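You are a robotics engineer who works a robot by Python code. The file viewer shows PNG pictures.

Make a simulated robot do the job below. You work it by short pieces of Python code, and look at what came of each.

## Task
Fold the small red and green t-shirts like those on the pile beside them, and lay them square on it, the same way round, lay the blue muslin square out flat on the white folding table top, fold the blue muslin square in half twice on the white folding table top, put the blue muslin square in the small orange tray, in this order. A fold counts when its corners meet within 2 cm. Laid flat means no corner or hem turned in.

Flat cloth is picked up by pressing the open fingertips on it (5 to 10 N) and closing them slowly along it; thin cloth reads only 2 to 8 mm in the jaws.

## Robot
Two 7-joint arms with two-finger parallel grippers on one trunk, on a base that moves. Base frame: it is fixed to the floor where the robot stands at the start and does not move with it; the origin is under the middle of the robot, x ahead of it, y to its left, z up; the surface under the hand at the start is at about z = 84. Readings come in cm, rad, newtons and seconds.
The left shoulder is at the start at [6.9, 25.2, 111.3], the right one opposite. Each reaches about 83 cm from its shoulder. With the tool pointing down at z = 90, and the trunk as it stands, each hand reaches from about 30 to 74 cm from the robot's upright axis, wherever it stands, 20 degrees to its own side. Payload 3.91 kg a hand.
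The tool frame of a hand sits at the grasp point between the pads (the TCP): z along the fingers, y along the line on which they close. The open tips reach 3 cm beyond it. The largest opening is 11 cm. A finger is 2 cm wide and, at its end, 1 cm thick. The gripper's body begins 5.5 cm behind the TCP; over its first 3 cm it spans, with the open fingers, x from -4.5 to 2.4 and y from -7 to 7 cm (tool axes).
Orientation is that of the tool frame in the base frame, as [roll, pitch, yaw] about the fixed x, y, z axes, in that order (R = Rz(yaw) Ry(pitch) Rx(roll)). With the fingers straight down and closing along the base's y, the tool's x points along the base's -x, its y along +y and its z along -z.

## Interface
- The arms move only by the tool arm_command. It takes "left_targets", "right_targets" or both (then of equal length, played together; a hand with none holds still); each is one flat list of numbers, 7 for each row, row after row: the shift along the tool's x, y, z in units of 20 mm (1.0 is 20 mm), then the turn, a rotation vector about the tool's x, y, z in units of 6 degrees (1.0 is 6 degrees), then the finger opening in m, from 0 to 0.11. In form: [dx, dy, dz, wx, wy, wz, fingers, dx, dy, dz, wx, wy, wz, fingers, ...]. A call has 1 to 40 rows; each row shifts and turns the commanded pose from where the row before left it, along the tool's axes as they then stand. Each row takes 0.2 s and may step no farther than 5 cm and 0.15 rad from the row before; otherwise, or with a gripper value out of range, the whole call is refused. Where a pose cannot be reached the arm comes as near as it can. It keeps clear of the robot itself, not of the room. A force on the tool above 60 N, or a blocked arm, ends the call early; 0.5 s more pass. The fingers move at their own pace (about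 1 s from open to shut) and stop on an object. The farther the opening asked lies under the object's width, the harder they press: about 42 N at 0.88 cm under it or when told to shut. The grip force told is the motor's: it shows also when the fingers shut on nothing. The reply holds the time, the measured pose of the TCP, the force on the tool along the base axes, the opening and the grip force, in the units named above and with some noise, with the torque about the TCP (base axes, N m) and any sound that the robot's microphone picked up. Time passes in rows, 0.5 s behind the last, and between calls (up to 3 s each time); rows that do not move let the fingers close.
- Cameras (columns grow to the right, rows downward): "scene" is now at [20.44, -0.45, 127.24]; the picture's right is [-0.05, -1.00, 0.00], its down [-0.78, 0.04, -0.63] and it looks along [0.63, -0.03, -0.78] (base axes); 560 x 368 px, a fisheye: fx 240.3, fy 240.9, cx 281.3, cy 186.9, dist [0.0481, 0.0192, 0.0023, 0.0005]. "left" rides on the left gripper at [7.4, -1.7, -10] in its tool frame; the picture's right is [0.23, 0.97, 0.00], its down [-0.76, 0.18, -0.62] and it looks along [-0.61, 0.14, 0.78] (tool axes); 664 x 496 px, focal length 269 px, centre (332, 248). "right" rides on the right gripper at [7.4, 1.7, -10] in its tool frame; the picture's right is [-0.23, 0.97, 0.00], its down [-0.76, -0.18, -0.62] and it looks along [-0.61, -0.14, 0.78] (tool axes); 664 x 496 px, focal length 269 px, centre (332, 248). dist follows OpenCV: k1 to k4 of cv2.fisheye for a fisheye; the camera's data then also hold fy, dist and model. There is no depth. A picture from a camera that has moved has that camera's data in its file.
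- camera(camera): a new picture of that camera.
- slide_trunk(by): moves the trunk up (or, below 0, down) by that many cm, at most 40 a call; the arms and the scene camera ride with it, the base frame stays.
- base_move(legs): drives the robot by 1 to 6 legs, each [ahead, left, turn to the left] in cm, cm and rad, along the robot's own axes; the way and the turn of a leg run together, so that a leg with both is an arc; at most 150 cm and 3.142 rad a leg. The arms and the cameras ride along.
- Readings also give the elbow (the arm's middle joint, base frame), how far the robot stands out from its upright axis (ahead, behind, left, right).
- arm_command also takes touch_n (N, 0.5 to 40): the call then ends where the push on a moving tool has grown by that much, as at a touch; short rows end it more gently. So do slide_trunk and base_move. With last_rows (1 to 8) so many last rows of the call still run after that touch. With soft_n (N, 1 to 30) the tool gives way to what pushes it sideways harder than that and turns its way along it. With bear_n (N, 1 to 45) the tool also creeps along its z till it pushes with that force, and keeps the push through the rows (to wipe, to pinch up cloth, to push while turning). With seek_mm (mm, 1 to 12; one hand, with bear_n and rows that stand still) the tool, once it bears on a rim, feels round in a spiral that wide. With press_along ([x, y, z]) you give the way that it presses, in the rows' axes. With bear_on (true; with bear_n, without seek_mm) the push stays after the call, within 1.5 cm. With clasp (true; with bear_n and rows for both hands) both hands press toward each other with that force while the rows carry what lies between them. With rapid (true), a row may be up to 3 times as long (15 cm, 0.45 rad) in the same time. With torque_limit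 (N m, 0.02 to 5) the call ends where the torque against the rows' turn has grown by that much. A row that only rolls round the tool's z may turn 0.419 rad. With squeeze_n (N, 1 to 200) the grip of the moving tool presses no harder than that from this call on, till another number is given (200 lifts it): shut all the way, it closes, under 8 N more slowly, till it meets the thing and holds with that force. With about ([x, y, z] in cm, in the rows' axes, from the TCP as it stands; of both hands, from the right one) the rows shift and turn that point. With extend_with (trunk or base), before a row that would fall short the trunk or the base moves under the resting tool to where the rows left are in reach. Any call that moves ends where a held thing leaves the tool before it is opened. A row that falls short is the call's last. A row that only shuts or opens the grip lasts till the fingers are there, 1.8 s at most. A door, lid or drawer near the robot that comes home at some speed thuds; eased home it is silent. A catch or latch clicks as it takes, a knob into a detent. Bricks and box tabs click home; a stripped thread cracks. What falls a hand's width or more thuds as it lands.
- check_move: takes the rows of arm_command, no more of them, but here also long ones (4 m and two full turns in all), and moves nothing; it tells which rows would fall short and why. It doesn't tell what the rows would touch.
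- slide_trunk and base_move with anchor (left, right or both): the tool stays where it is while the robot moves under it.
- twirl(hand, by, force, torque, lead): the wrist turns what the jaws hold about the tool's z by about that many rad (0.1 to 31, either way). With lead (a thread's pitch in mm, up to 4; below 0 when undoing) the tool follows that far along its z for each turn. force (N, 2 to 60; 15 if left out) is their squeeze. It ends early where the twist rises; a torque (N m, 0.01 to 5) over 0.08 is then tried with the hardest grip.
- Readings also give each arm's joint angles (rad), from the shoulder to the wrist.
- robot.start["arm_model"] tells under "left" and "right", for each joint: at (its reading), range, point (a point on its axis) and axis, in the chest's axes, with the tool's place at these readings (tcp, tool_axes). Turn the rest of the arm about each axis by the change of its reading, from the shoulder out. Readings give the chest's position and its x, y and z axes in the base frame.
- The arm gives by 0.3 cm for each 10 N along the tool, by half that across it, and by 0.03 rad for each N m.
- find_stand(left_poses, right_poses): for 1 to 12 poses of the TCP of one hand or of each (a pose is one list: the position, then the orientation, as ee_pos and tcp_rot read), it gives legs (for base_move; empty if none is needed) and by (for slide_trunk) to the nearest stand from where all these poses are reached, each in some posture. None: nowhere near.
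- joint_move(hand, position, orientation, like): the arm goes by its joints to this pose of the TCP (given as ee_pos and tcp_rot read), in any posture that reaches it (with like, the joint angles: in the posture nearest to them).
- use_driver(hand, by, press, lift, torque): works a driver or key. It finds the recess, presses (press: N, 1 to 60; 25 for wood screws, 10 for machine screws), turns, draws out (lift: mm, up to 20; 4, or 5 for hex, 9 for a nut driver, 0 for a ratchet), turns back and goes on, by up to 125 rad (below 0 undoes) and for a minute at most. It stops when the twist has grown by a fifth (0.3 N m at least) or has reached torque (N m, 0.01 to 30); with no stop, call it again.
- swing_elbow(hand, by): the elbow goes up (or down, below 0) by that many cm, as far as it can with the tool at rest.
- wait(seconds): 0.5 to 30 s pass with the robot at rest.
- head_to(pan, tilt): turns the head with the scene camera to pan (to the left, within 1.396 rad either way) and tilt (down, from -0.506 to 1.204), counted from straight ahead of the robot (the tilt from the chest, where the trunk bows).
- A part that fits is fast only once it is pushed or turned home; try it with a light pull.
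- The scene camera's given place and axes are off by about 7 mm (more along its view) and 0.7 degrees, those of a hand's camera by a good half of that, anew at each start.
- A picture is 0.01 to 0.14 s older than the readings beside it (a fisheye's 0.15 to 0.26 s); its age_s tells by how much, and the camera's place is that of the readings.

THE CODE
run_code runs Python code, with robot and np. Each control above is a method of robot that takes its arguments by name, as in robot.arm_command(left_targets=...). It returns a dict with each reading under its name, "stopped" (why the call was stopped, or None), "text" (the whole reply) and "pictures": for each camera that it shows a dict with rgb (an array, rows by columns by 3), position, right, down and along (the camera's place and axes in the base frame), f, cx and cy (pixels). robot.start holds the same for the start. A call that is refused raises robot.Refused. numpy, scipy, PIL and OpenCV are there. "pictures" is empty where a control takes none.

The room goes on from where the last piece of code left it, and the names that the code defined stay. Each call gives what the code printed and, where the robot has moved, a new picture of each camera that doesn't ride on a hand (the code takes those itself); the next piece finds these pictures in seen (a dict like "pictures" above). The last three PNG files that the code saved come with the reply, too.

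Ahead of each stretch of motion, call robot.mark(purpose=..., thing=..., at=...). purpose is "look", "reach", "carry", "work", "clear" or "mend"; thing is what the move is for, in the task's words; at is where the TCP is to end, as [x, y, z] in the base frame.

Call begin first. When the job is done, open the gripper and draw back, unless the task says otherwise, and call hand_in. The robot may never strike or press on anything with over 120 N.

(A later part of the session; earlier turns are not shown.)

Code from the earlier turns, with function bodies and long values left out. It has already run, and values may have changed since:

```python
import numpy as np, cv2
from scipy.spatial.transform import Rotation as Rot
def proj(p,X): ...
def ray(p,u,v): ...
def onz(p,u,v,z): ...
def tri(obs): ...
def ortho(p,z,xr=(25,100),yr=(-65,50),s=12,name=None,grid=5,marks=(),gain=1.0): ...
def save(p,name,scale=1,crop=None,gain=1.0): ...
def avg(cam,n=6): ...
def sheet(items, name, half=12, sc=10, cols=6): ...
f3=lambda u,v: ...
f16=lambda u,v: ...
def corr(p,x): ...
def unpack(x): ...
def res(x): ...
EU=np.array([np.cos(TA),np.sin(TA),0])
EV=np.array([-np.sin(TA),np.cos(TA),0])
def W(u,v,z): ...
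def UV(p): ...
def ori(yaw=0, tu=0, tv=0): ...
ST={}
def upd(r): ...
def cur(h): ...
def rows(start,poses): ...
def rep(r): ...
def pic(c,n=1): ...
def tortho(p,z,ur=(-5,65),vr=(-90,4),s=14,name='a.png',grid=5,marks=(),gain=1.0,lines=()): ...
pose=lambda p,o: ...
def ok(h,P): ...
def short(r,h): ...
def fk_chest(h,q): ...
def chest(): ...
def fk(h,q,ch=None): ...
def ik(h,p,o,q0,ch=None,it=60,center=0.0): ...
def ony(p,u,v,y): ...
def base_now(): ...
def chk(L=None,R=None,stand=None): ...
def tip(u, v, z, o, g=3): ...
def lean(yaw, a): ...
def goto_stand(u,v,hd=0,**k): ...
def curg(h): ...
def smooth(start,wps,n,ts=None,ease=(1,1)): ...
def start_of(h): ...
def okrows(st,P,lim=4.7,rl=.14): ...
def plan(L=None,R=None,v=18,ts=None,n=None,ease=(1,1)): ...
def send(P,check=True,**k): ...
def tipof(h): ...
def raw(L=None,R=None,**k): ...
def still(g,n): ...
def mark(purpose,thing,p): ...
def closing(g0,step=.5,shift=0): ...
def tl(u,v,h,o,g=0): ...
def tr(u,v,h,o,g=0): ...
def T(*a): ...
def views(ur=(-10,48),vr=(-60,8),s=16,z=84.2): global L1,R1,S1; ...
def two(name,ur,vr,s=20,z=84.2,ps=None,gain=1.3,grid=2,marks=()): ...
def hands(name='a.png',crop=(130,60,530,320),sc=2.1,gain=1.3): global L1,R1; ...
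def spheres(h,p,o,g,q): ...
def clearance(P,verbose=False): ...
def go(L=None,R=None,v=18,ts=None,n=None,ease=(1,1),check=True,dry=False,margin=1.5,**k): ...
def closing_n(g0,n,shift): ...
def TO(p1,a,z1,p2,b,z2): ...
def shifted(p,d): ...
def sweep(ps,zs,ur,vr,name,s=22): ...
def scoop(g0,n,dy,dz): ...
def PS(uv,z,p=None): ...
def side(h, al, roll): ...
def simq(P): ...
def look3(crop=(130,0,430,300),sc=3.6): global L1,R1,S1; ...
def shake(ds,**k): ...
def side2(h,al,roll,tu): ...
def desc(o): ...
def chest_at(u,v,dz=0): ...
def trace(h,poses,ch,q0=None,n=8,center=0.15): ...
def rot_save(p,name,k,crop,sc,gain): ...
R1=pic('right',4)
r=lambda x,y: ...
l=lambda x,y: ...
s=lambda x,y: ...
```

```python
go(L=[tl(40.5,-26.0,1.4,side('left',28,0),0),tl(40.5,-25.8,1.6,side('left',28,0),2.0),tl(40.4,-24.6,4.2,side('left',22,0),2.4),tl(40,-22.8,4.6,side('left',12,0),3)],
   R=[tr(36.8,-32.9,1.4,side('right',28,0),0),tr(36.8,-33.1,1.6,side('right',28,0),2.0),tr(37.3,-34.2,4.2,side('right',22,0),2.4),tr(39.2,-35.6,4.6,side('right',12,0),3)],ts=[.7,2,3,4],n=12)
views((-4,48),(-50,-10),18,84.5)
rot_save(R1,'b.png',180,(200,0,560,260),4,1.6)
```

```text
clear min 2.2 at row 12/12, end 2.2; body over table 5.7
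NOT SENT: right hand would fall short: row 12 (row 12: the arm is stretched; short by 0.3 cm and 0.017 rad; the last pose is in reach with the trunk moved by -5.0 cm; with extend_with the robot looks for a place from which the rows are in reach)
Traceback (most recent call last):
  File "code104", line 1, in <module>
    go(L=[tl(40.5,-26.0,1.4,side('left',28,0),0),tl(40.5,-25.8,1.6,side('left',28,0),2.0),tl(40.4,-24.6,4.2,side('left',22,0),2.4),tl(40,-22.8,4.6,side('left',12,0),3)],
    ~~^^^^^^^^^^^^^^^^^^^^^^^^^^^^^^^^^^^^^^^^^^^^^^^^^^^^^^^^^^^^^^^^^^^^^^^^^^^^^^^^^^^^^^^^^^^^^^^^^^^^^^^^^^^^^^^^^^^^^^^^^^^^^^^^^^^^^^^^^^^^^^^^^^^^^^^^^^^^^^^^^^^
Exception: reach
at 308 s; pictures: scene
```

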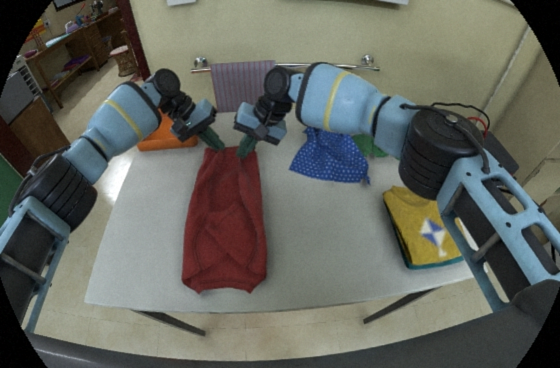

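```python
sL=lambda a,tu=0,r=0:side2('left',a,r,tu); sR=lambda a,tu=0,r=0:side2('right',a,r,tu)
go(L=[tl(40.5,-26.0,1.4,sL(28),0),tl(40.5,-25.8,1.6,sL(28),2.0),tl(40.4,-24.6,4.2,sL(22,4),2.4),tl(40,-22.6,4.8,sL(14,8),3)],
   R=[tr(36.8,-32.9,1.4,sR(28),0),tr(36.8,-33.1,1.6,sR(28),2.0),tr(37.3,-34.2,4.2,sR(22,4),2.4),tr(39,-35.8,4.8,sR(14,8),3)],ts=[.7,2,3,4],n=12)
views((-4,48),(-50,-10),18,84.5)
rot_save(R1,'b.png',180,(200,0,560,260),4,1.6)
```

```text
clear min 3.0 at row 9/12, end 3.4; body over table 5.7
t=315.8 stop=None
 l pos [70.84 19.59 92.14] uv [ 39.71 -21.85] F [ 0.3 -0.6 -0.4] open 3.05 grip 0 elbow [ 40.1   37.11 108.21]
 r pos [70.76  4.82 91.49] uv [ 38.58 -36.58] F [-0.5 -0.7 -0.1] open 3.02 grip 0 elbow [ 45.89 -20.8  112.9 ]
 base [4.48, -1.22, 0.072] chest [9.39, -0.87, 112.13]
 rows 12
at 316 s; pictures: scene, d.png, a.png, b.png
```

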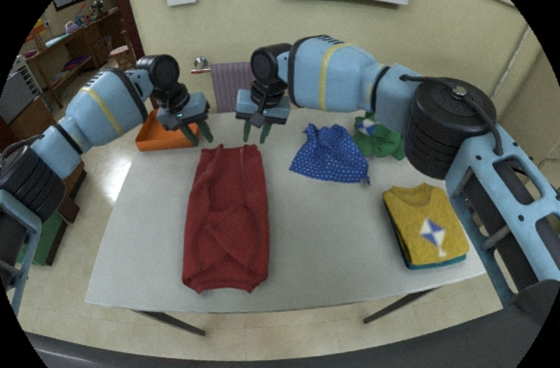

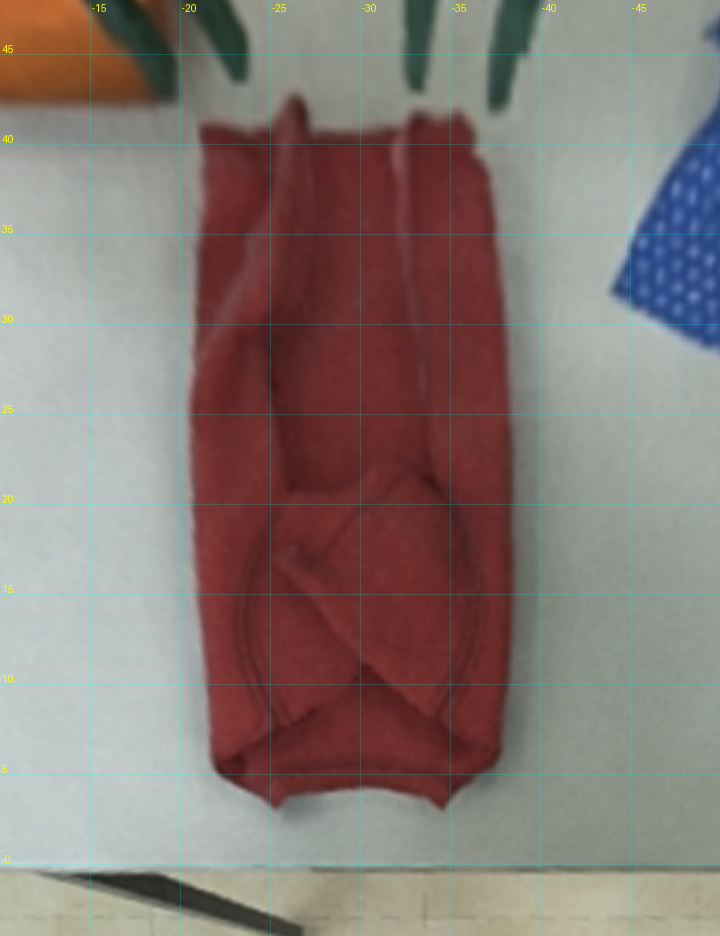

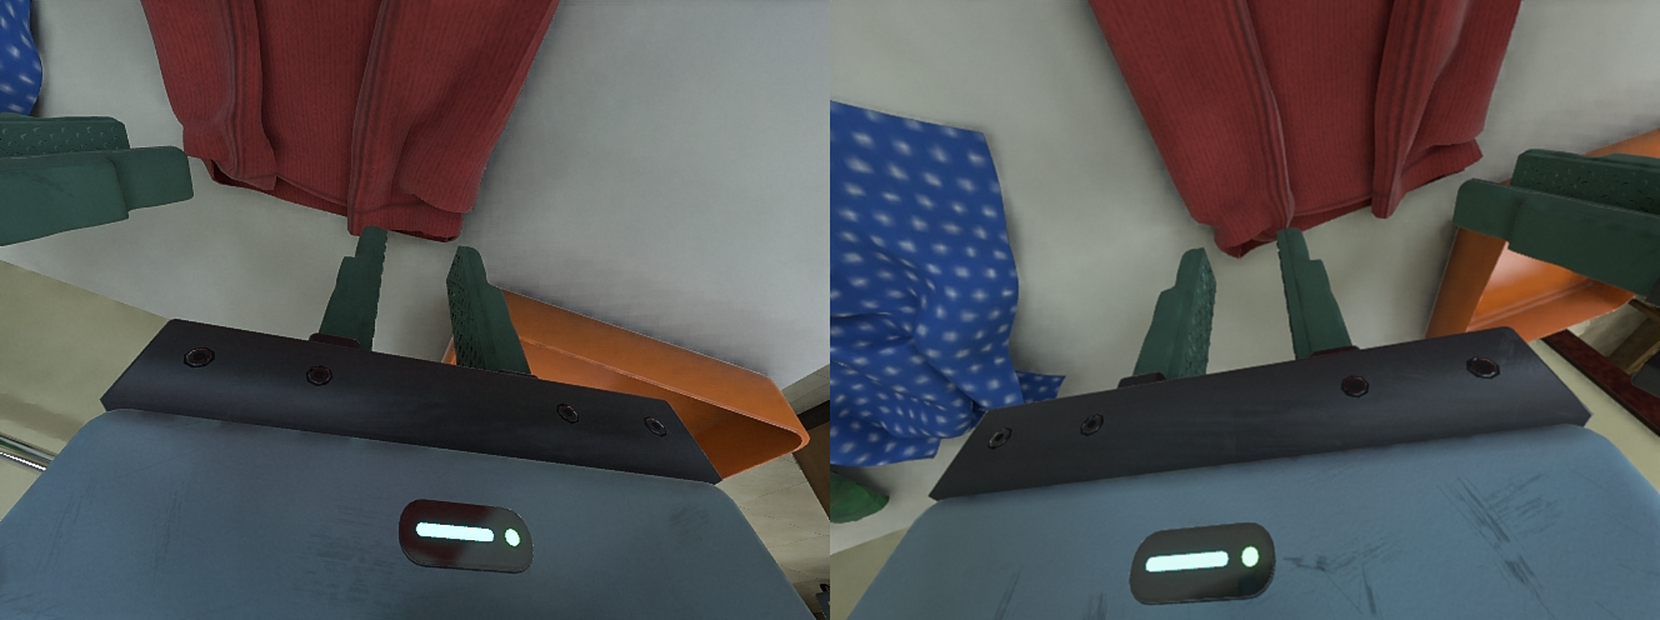

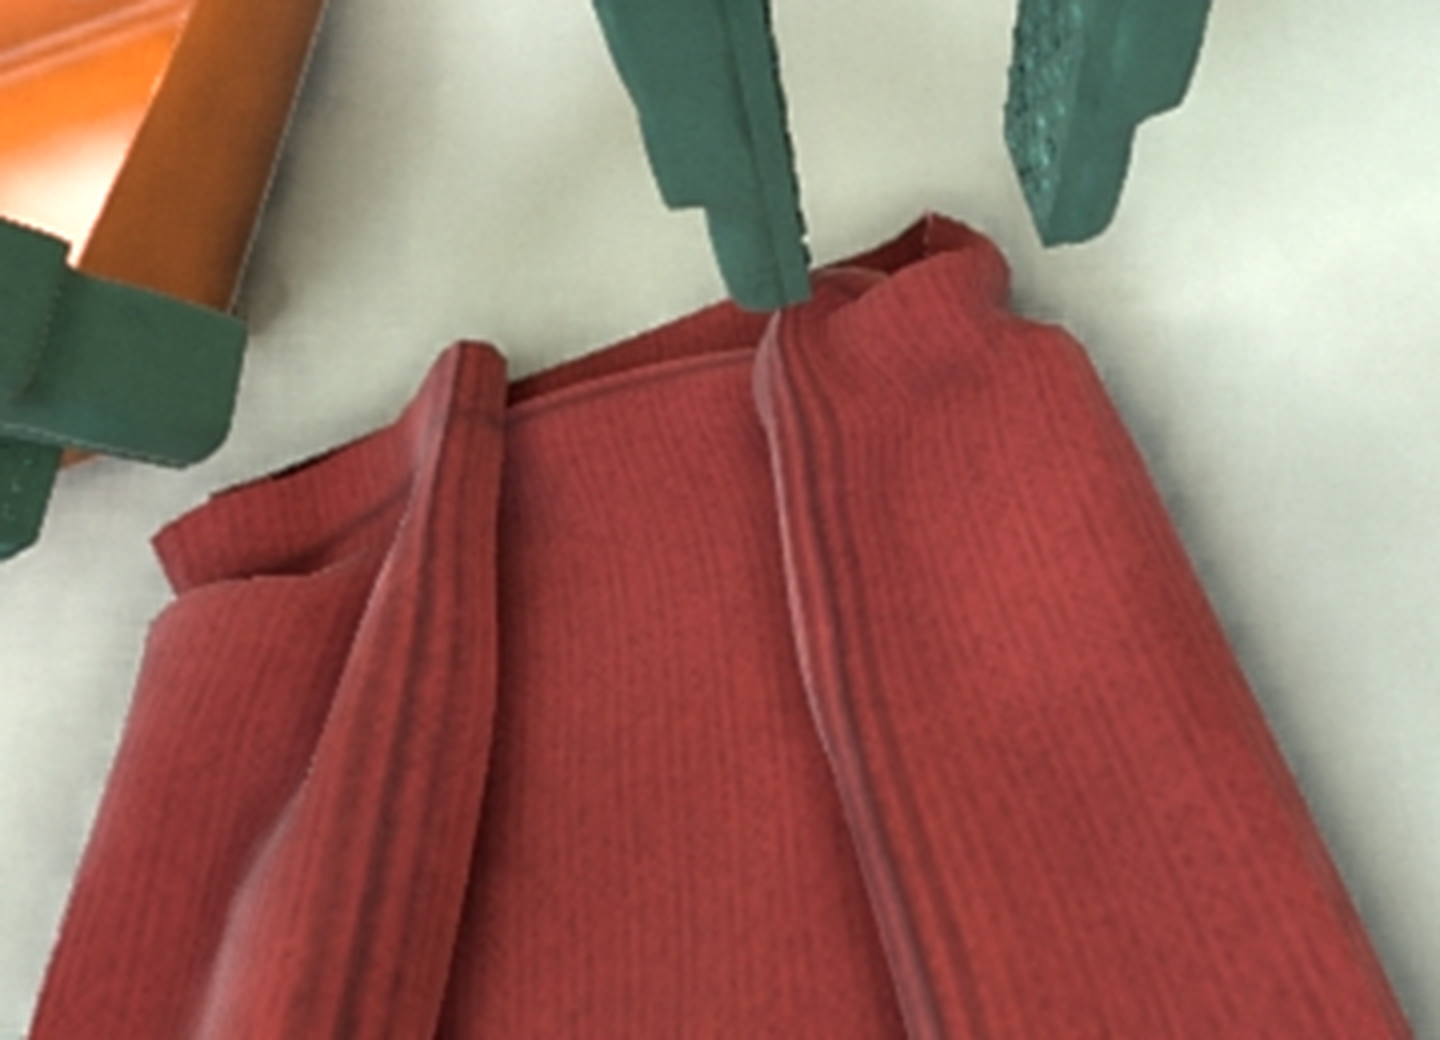

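```python
mark('mend','red t-shirt flaps at the underarm',tl(24.8,-24.1,0.8,lean(-90,14),2.6))
go(L=[tl(32,-22,6.5,ori(-45,0,-16),2.8),tl(25.2,-23.9,4.2,lean(-90,14),2.6),tl(24.8,-24.1,2.2,lean(-90,14),2.6)],
   R=[tr(31.5,-36.5,6.5,ori(45,0,16),2.8),tr(24.6,-34.7,4.2,lean(90,14),2.6),tr(24.2,-34.5,2.2,lean(90,14),2.6)],ts=[1,2,2.4])
views((10,44),(-46,-12),22,85)
```

```text
clear min 3.6 at row 1/16, end 6.0; body over table 9.8
t=319.5 stop=None
 l pos [56.   16.95 89.55] uv [ 24.72 -23.43] F [ 0.4 -0.3 -0.1] open 2.75 grip 0 elbow [ 35.3   44.69 105.41]
 r pos [56.3   5.28 88.85] uv [ 24.19 -35.1 ] F [-0.5 -0.8 -0.2] open 2.73 grip 0 elbow [ 46.28 -27.81 112.9 ]
 base [4.47, -1.22, 0.072] chest [9.42, -0.87, 112.05]
 rows 16
at 319 s; pictures: scene, d.png, a.png
```

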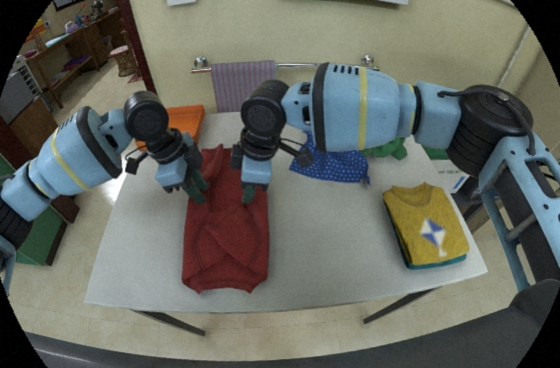

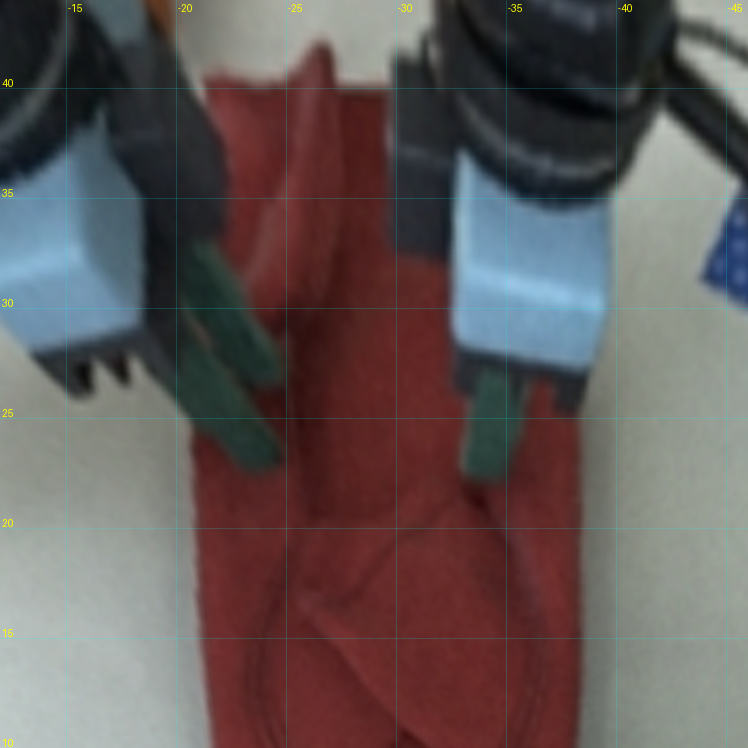

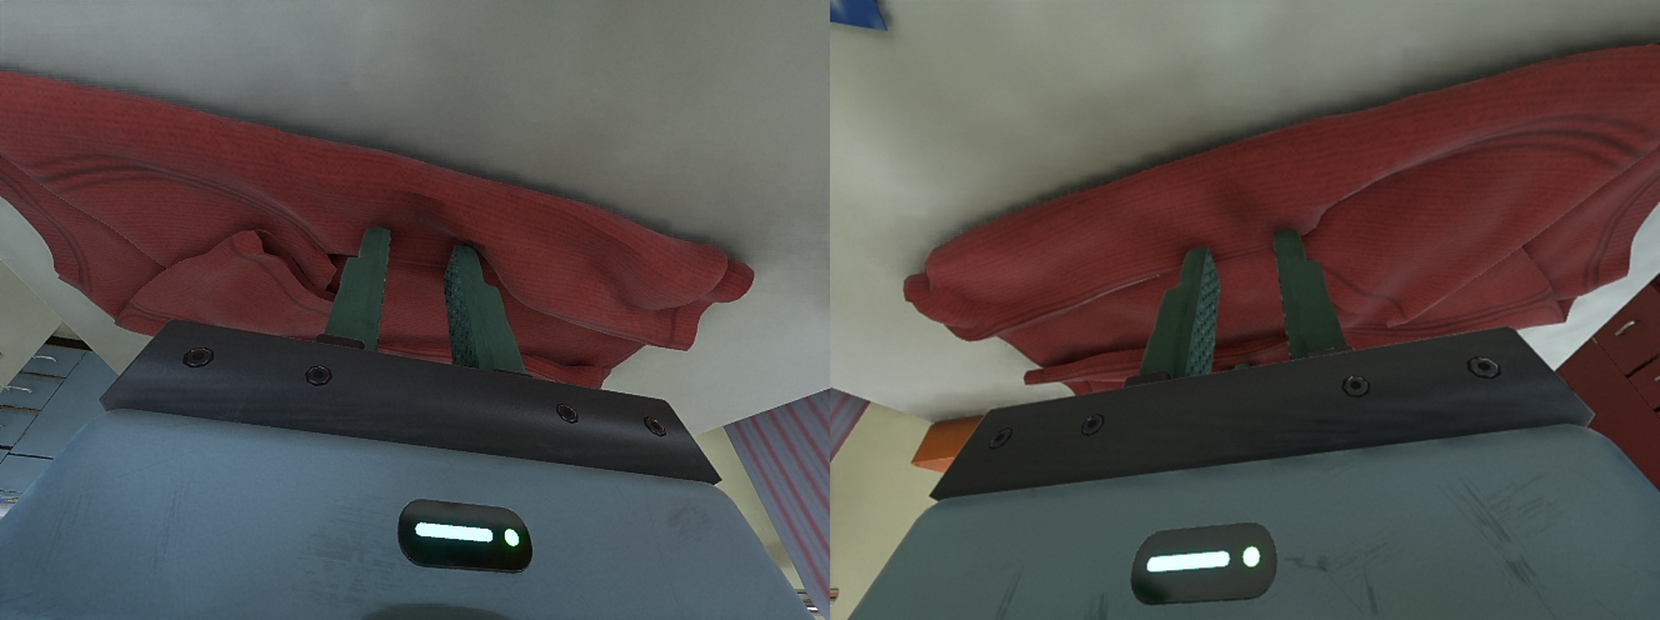

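```python
raw(L=still(2.3,7)+closing_n(2.3,5,-0.7),R=still(2.3,7)+closing_n(2.3,5,0.7),bear_n=5)
a=tipof('left');b=tipof('right')
go(L=[tl(a[0]-1,a[1]-1.0,2.0,lean(-90,16)),tl(a[0]-3,a[1]-2.1,1.5,lean(-90,19))],
   R=[tr(b[0]-1,b[1]+0.8,2.0,lean(90,16)),tr(b[0]-3,b[1]+1.6,1.5,lean(90,19))],ts=[1,2.2],n=6)
views((-4,48),(-50,-10),18,84.5)
```

```text
t=322.7 stop=None
 l pos [55.27 16.4  87.97] uv [ 23.95 -23.93] F [ 1.4 -0.2  5. ] open 0.00 grip 33 elbow [ 35.1   44.69 104.5 ]
 r pos [55.46  5.67 87.28] uv [ 23.38 -34.65] F [ 0.  -1.2  6.3] open 0.20 grip 41 elbow [ 46.32 -27.71 112.  ]
 base [4.48, -1.22, 0.072] chest [9.37, -0.9, 112.06]
 tips [ 23.98 -24.66  85.06] [ 23.4  -33.92  84.37]
clear min 3.1 at row 6/6, end 3.1; body over table 8.5
t=324.4 stop=None
 l pos [52.45 14.35 88.59] uv [ 20.99 -25.78] F [ 0.4 -0.6 -0.2] open 0.00 grip 33 elbow [ 34.29  45.51 103.81]
 r pos [52.4   6.78 87.95] uv [ 20.41 -33.32] F [-0.1 -0.7  0.3] open 0.20 grip 42 elbow [ 46.2  -28.89 111.7 ]
 base [4.48, -1.22, 0.072] chest [9.43, -0.88, 112.05]
 rows 6
at 324 s; pictures: scene, d.png, a.png
```

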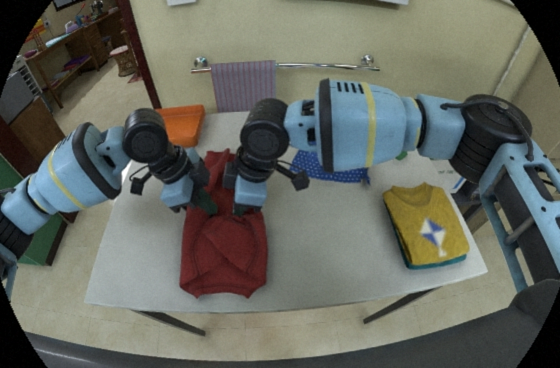

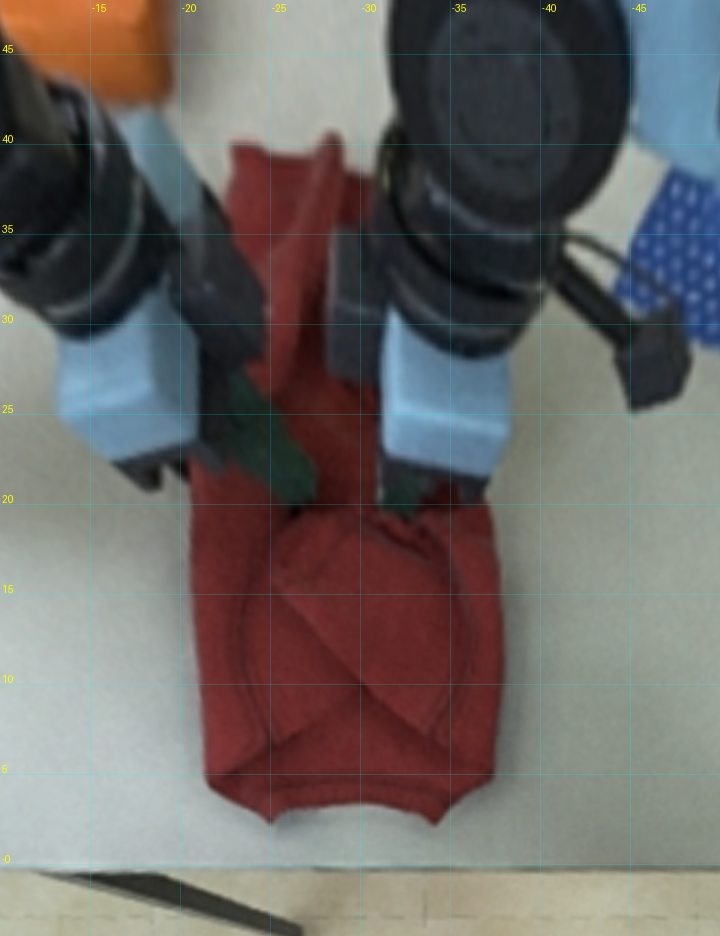

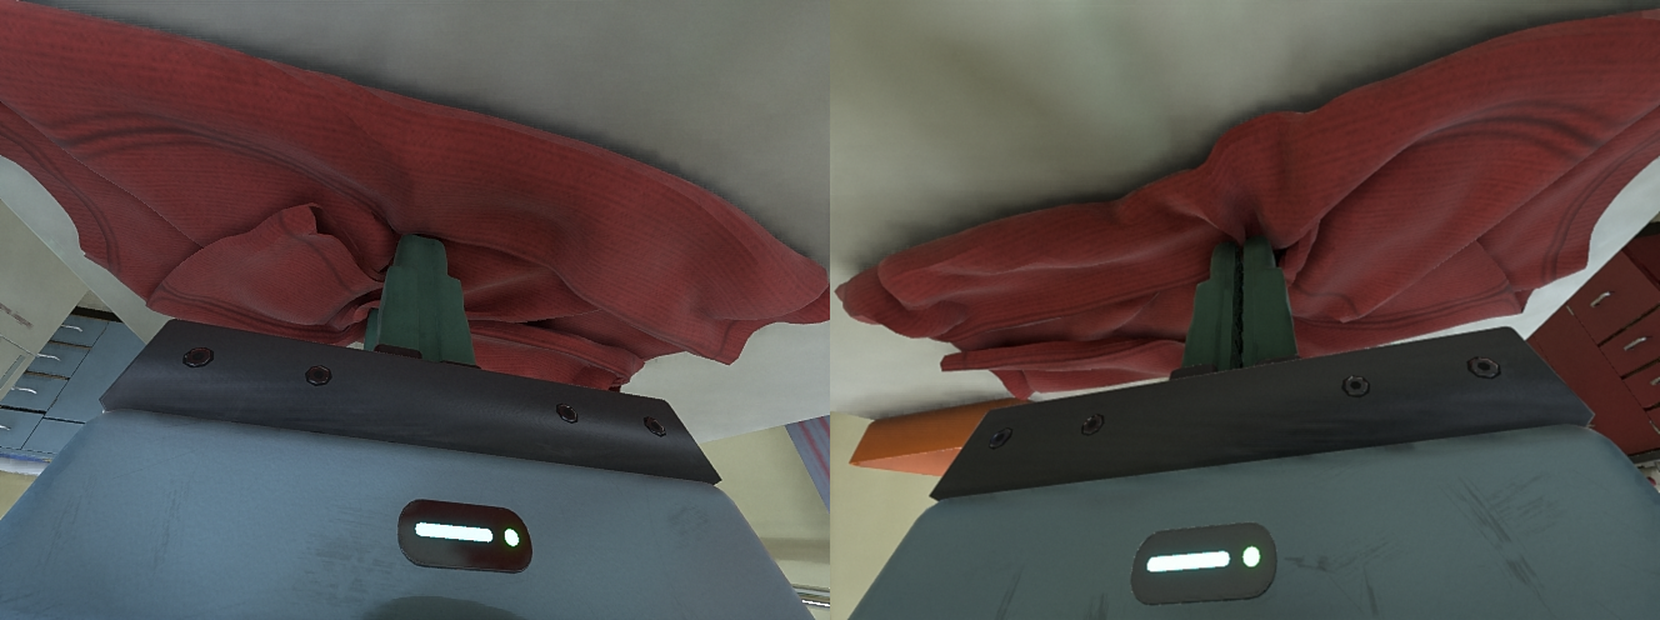

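```python
b=tipof('right');a=tipof('left')
mark('reach','red t-shirt shoulders',tl(10.8,-23.4,0.9,lean(-100,14),0))
go(L=[tl(a[0],a[1],1.6,lean(-90,19),0),tl(a[0]-1,a[1]+.8,4.5,lean(-90,17),0),tl(13,-23.5,5,lean(-95,14),0),tl(10.8,-23.2,2.6,lean(-100,14),0)],
   R=[tr(b[0]+.9,b[1],1.4,lean(90,19),2.2),tr(b[0],b[1]-.8,4.5,lean(90,17),2.2),tr(12.5,-35.3,5,lean(95,14),0.5),tr(10.2,-35.6,2.6,lean(100,14),0)],ts=[1.3,2.1,3.2,3.9],n=13)
views((-4,48),(-50,-10),18,84.5)
```

```text
clear min 3.0 at row 1/13, end 6.3; body over table 8.6
t=327.5 stop=None
 l pos [42.14 16.91 90.  ] uv [ 10.89 -22.49] F [ 0.3 -0.5 -0.1] open 0.00 grip 33 elbow [ 30.4   49.61 105.23]
 r pos [42.49  3.06 89.27] uv [ 10.26 -36.33] F [-0.4 -0.5  0.1] open 0.00 grip 33 elbow [ 45.7 -31.5 114.5]
 base [4.47, -1.22, 0.072] chest [9.39, -0.87, 112.17]
 rows 13
at 327 s; pictures: scene, d.png, a.png
```

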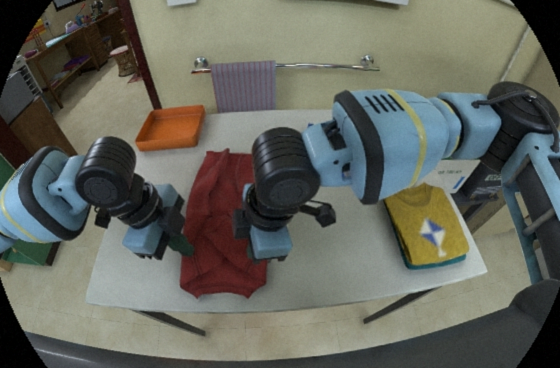

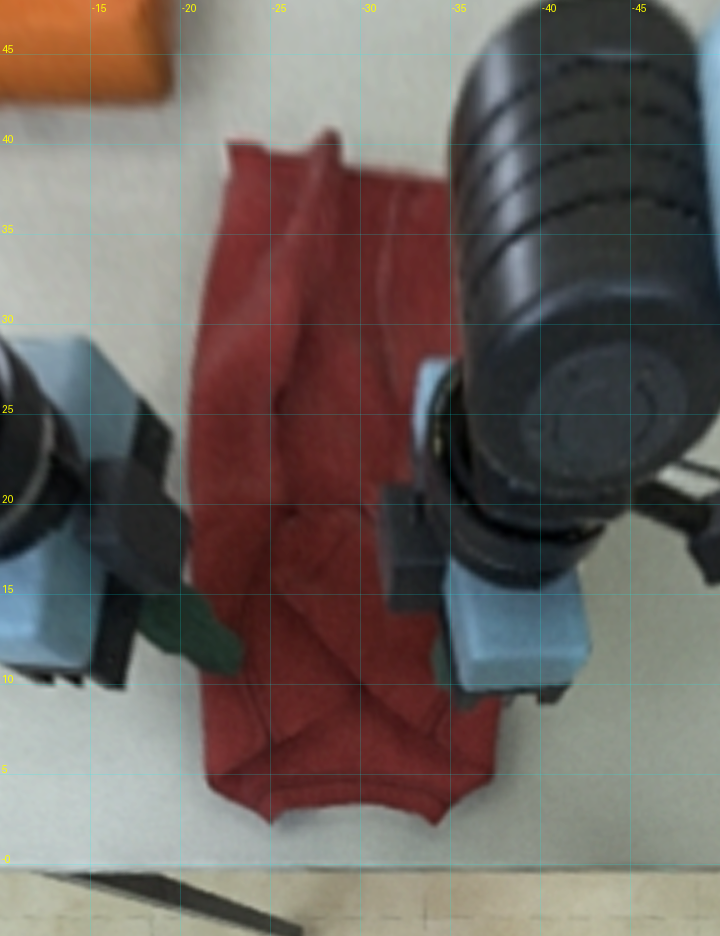

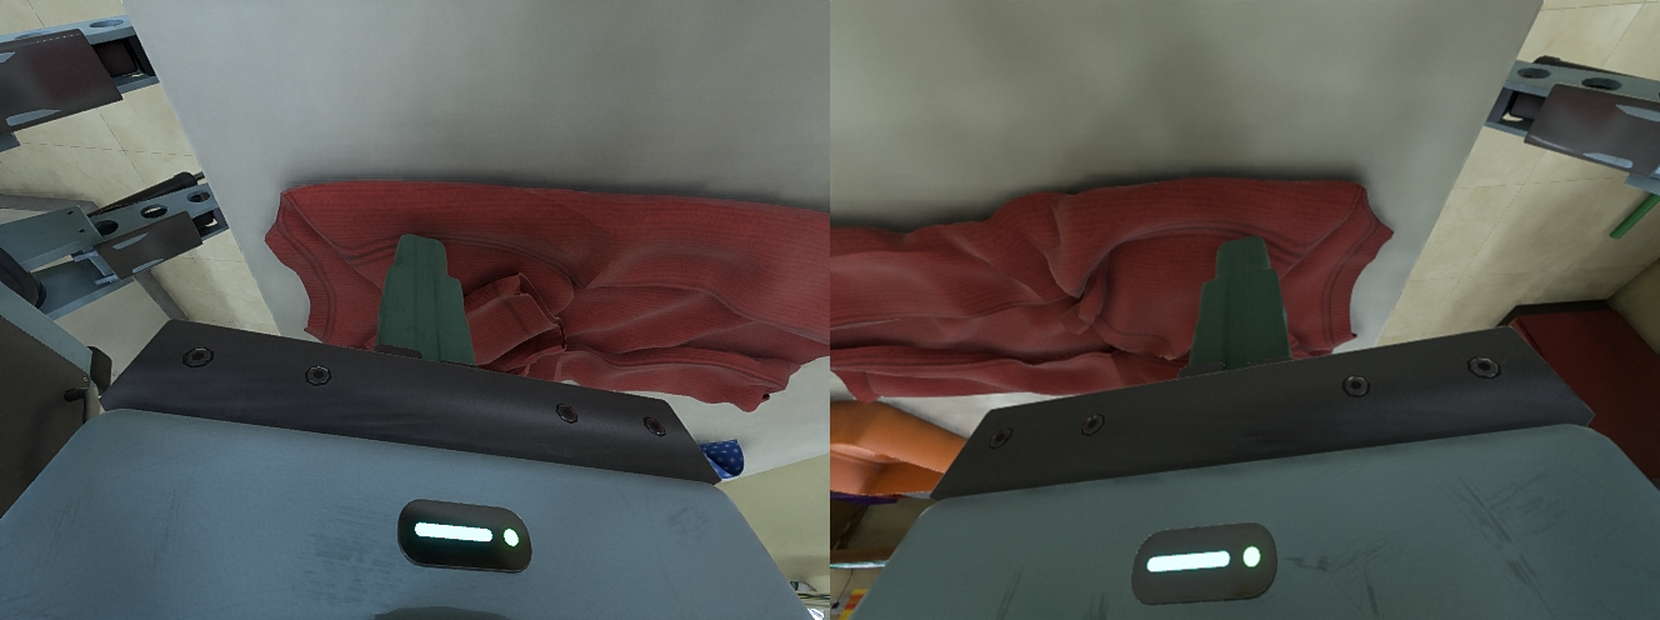

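```python
mark('work','red t-shirt, draw shoulders over the table edge',tl(1.8,-23.4,0.9,lean(-100,14),0))
go(L=[tl(10.8,-23.2,1.4,lean(-100,14),0)],R=[tr(10.2,-35.6,1.4,lean(100,14),0)],n=3)
raw(L=still(0,5),R=still(0,5),bear_n=4)
r=upd(robot.base_move(legs=[[-8.8,0,0]]));rep(r);print(tipof('left'),tipof('right'))
views((-12,40),(-50,-10),18,84.5)
```

```text
clear min 6.3 at row 3/3, end 6.3; body over table 9.0
t=328.6 stop=None
 l pos [42.19 16.91 88.82] uv [ 10.94 -22.49] F [ 0.2 -0.7 -0.1] open 0.00 grip 32 elbow [ 30.19  49.6  104.59]
 r pos [42.56  3.05 88.05] uv [ 10.33 -36.34] F [-0.5 -0.7  0. ] open 0.00 grip 32 elbow [ 45.81 -31.39 113.7 ]
 base [4.48, -1.22, 0.072] chest [9.39, -0.87, 112.17]
 rows 3
t=330.0 stop=None
 l pos [42.21 16.73 88.03] uv [ 10.95 -22.67] F [ 0.3 -0.3  0.2] open 0.00 grip 32 elbow [ 30.2   49.5  104.19]
 r pos [42.54  3.24 87.43] uv [ 10.32 -36.15] F [-0.2 -0.6  0.7] open 0.00 grip 33 elbow [ 45.93 -31.12 113.3 ]
 base [4.48, -1.22, 0.072] chest [9.39, -0.87, 112.17]
 tips [ 10.84 -23.39  85.12] [ 10.2  -35.43  84.52]
t=331.4 stop=None
 l pos [33.58 16.11 88.07] uv [  2.3  -22.68] F [ 0.1 -0.7  0.3] open 0.00 grip 32 elbow [ 21.59  48.9  104.2 ]
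 r pos [33.96  2.64 87.43] uv [  1.72 -36.14] F [-0.5 -0.3  0.7] open 0.00 grip 33 elbow [ 37.29 -31.71 113.29]
 base [-4.12, -1.78, 0.073] chest [0.78, -1.52, 112.16]
[  2.19 -23.4   85.16] [  1.6  -35.42  84.52]
at 332 s; pictures: scene, d.png, a.png
```

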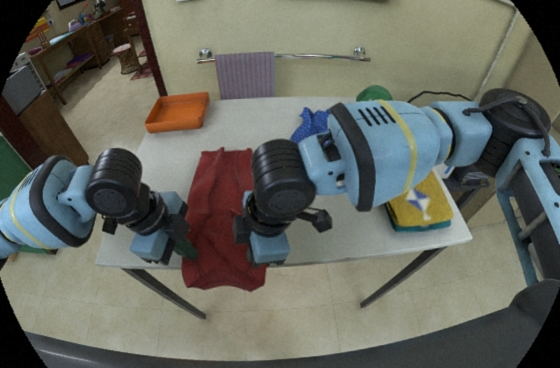

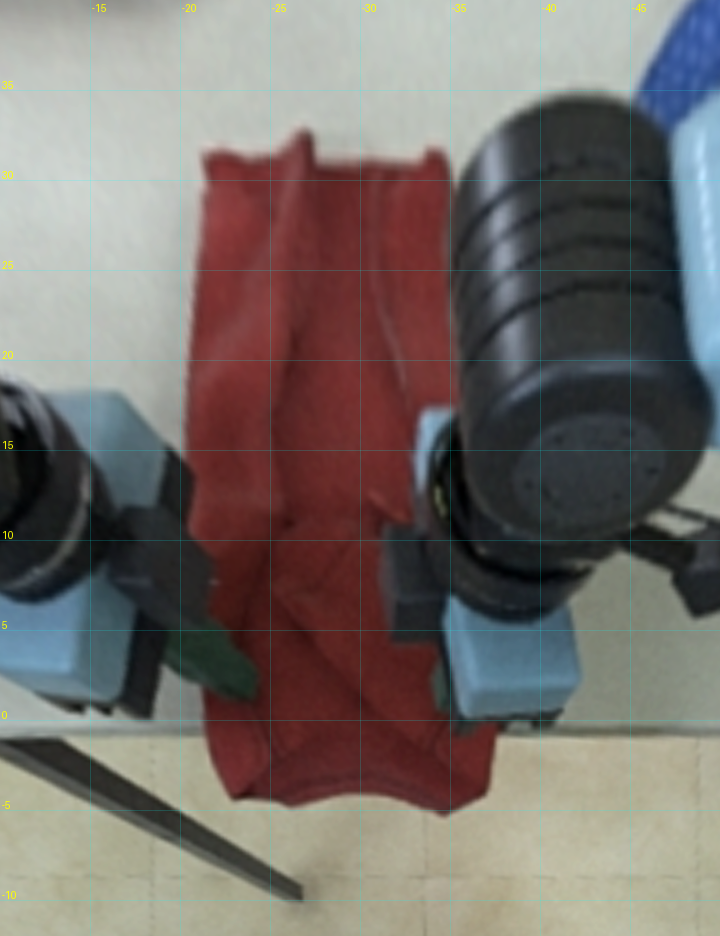

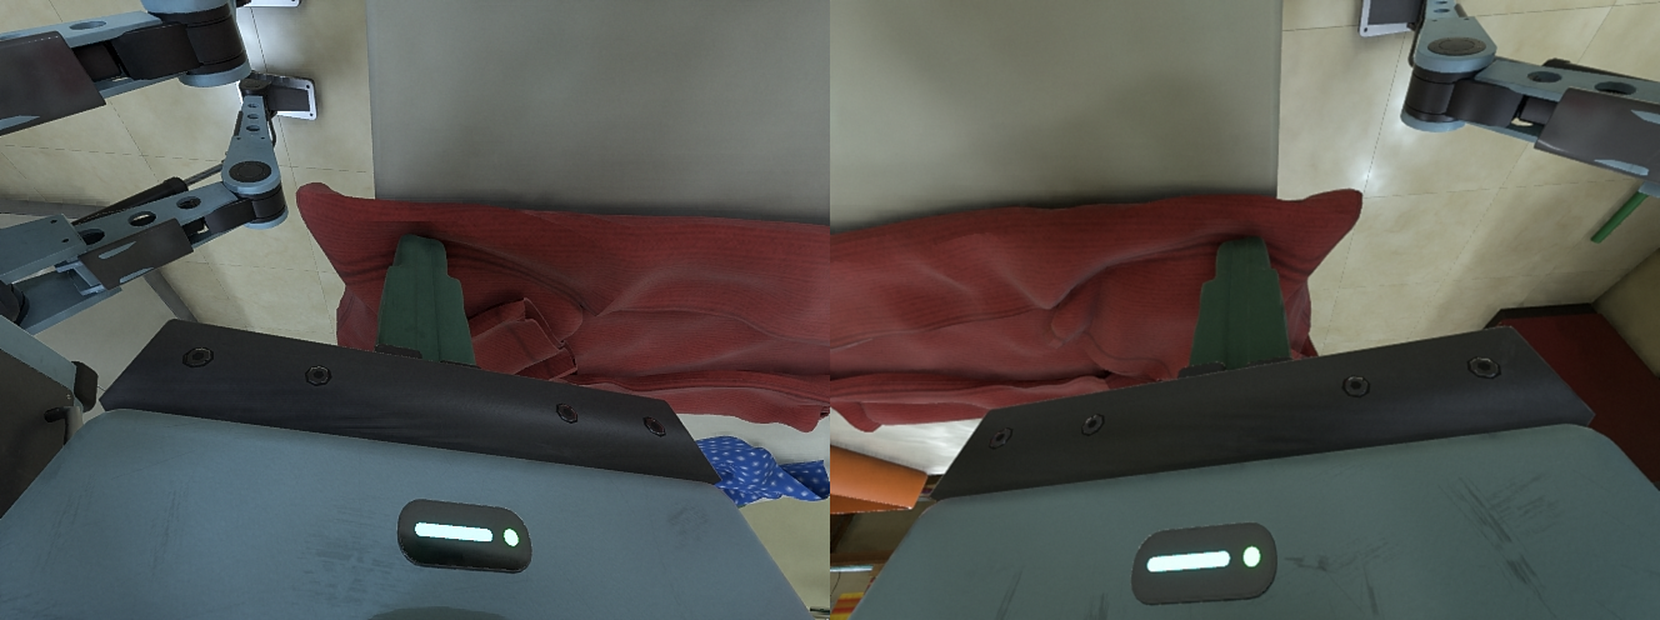

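```python
R1=pic('right',3);L1=pic('left',3)
save(L1,'a.png',3,(170,60,470,320),1.5);save(R1,'b.png',3,(200,60,500,320),1.5)
for p,pts,z in((L1,[(294.5,5),(300,155)],84.4),(R1,[(361,5),(357.5,152)],83.7)):
    print([np.round(UV(onz(p,x,y,z)),2) for x,y in pts])
```

```text
[array([  0.32, -15.28]), array([  0.3 , -20.97])]
[array([ -0.04, -43.75]), array([ -0.06, -38.33])]
at 332 s; pictures: a.png, b.png
```

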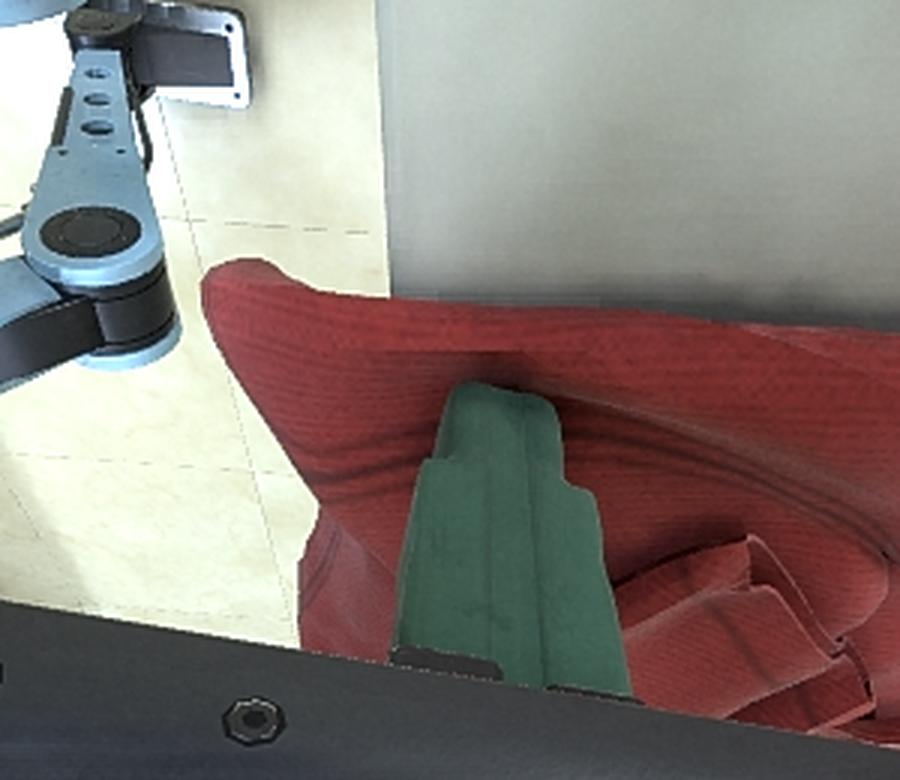

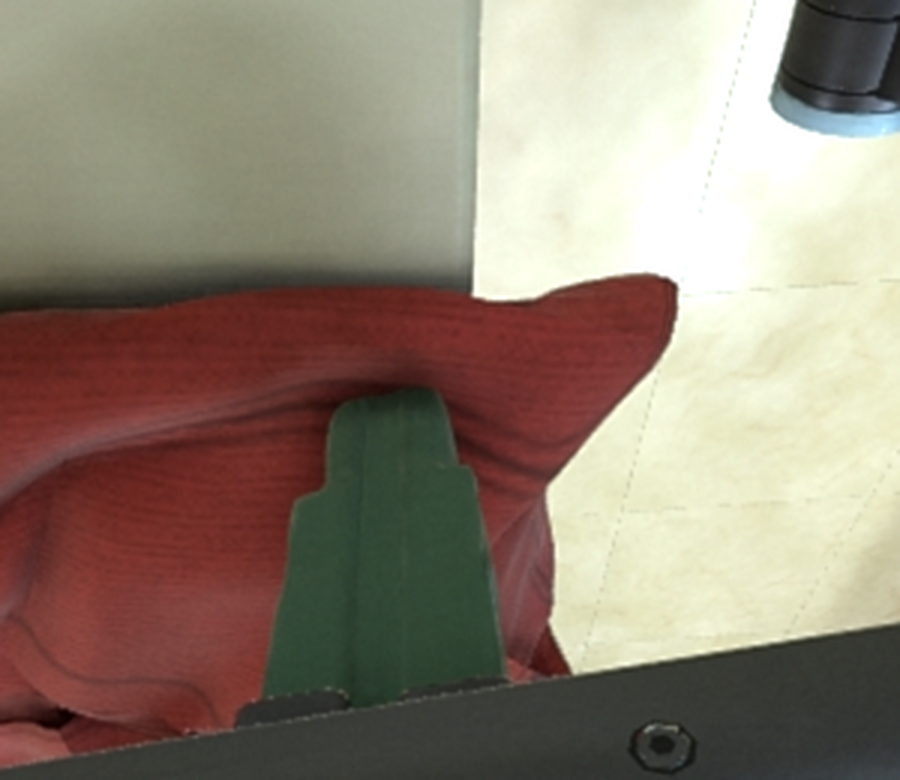

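```python
def side3(h,al,roll,tu=0,psi=0):
    return Rot.from_euler('z',np.radians(psi if h=='left' else -psi))*side2(h,al,roll,tu)
def boxpts(h,g):
    P=[]
    for z in(-5.5,-8.5):
        for x in np.linspace(-4.5,2.4,5):
            for y in np.linspace(-7,7,9): P.append([x,y,z])
    F=[]
    for s in(-1,1):
        for z,t in((3,1),(1.5,1),(1.4,1.4),(-1,1.7),(-5,2)):
            for x in(-1,1):
                for y in(g/2,g/2+t): F.append([x,s*y,z])
    return np.array(P),np.array(F)
def dtable(h,X):
    d=X-W(0,0,0);u=d@EU-(.3 if h=='left' else -.05);v=d@EV;z=X[:,2]-(84.4 if h=='left' else 83.7)
    e=np.stack([np.maximum(-u,u-58.5),np.maximum(v,-85.5-v),np.maximum(z,-5-z)],1)
    return np.where(e.max(1)>0,np.linalg.norm(np.maximum(e,0),axis=1),e.max(1))
def clearance(P,verbose=False):
    n=len(next(iter(P.values())));q={h:np.array(ST[h+'_joint angles']) for h in('left','right')};out=[];low=[];fin=[]
    for i in range(n):
        S={}
        for h in q:
            p,o,g=P[h][i] if h in P else start_of(h)
            q[h]=ik(h,np.asarray(p),o,q[h],it=12)[0];S[h]=spheres(h,np.asarray(p),o,g,q[h])
            if h in P:
                B,F=boxpts(h,g);low.append(min(dtable(h,o.apply(B)+p).min(),(dtable(h,S[h][28:,:3])-S[h][28:,3]).min()));fin.append(dtable(h,o.apply(F)+p).min())
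        D=np.linalg.norm(S['left'][:,None,:3]-S['right'][None,:,:3],axis=2)-S['left'][:,None,3]-S['right'][None,:,3]
        out.append(D.min())
    print('fingers to table min %.2f end %s'%(min(fin),np.round(fin[-len(P):],2)))
    return np.array(out),min(low)
for al,tu,psi in[(52,12,12),(55,10,15),(50,15,10)]:
    o=side3('right',al,-180,tu,psi);print(desc(o))
    for g,h_ in((5,-.5),(.6,0)):
        p=tr(-2.1,-34,h_,o,g);B,F=boxpts('right',g);print(al,tu,psi,g,dtable('right',o.apply(B)+p[0]).min(),dtable('right',o.apply(F)+p[0]).min())
oR=side3('right',52,-180,12,14);oL=side3('left',52,-180,12,14)
go(R=[tr(1.2,-36.5,4,lean(110,20),1),tr(-2,-40,4,side3('right',40,-155,6,8),4),tr(-3,-39.5,2.2,oR,5)],dry=True)
```

```text
x[ 0.96 -0.2   0.21] y[ 0.03 -0.64 -0.77] z[ 0.29  0.74 -0.6 ]
52 12 12 5 1.9848358655879264 0.9803410501489451
52 12 12 0.6 2.0108202772473893 1.0512981033676476
x[ 0.95 -0.25  0.17] y[-0.01 -0.59 -0.81] z[ 0.31  0.77 -0.56]
55 10 15 5 2.4642429357979245 1.126386511040659
55 10 15 0.6 2.4642429357979245 1.1025192672881854
x[ 0.95 -0.17  0.26] y[ 0.08 -0.67 -0.74] z[ 0.3   0.73 -0.62]
50 15 10 5 1.7344646110314461 0.8060231961836973
50 15 10 0.6 1.8914180431453442 0.9900221203993051
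fingers to table min 1.49 end [1.97]
clear min 6.2 at row 1/14, end 13.5; body over table 4.1
  right hand would fall short: row 11, 12, 13 (row 11: joint 4 at its end (1 is at the shoulder); short by 0.4 cm and 0.07 rad; the last pose is in reach with the trunk moved by 5.0 cm; with extend_with the robot looks for a place from which the rows are in reac
at 332 s; pictures: scene
```

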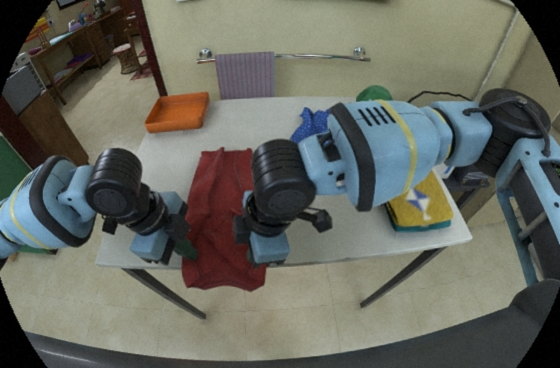

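```python
for al,tu,psi in[(55,10,8),(55,6,10),(52,8,6)]:
    oR=side3('right',al,-180,tu,psi);oL=side3('left',al,-180,tu,psi);print(al,tu,psi)
    go(R=[tr(1.6,-36.8,3.6,lean(108,20),1),tr(-0.3,-40,4,side3('right',42,-150,0,0),4),tr(-2.8,-38.8,1.6,oR,5),tr(-1.9,-34.2,-.7,oR,5)],
       L=[tl(2.2,-22,3.6,lean(-108,20),1),tl(0,-18.6,4,side3('left',42,-150,0,0),4),tl(-2.4,-19.8,1.6,oL,5),tl(-1.5,-24.4,-.7,oL,5)],dry=True)
```

```text
55 10 8
fingers to table min 0.61 end [0.61 0.66]
clear min 5.1 at row 16/16, end 5.1; body over table 0.8
  every row is in reach
55 6 10
fingers to table min 0.86 end [0.86 0.91]
clear min 5.1 at row 16/16, end 5.1; body over table 1.3
  every row is in reach
52 8 6
fingers to table min 0.66 end [0.66 0.71]
clear min 4.8 at row 16/16, end 4.8; body over table 0.5
  every row is in reach
at 332 s; pictures: scene
```

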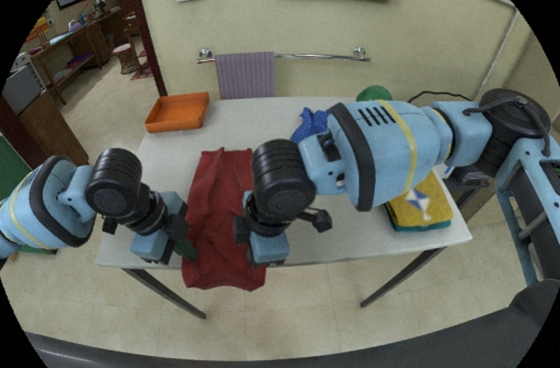

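```python
oR=side3('right',55,-180,6,11);oL=side3('left',55,-180,6,11)
mark('reach','red t-shirt right shoulder',tr(-1.9,-34.2,-.7,oR,5))
go(R=[tr(1.6,-36.6,3.4,lean(108,20),1),tr(-0.6,-40,4,side3('right',42,-150,0,2),4),tr(-2.8,-39.6,0.6,oR,5.2)])
views((-12,40),(-50,-10),18,84.5)
rot_save(R1,'b.png',-90,(150,0,480,300),3.5,1.7)
```

```text
fingers to table min 1.45 end [1.84]
clear min 6.4 at row 1/14, end 13.5; body over table 2.4
t=335.7 stop=None
 l pos [33.59 16.1  88.05] uv [  2.31 -22.69] F [ 0.5 -0.5  0.3] open 0.00 grip 32 elbow [ 21.59  48.89 104.28]
 r pos [29.32 -3.55 86.14] uv [ -3.35 -41.99] F [-0.2 -0.9 -0.4] open 5.20 grip 0 elbow [ 27.21 -49.21 102.61]
 base [-4.16, -1.79, 0.073] chest [0.74, -1.5, 112.32]
 rows 14
at 336 s; pictures: scene, d.png, a.png, b.png
```

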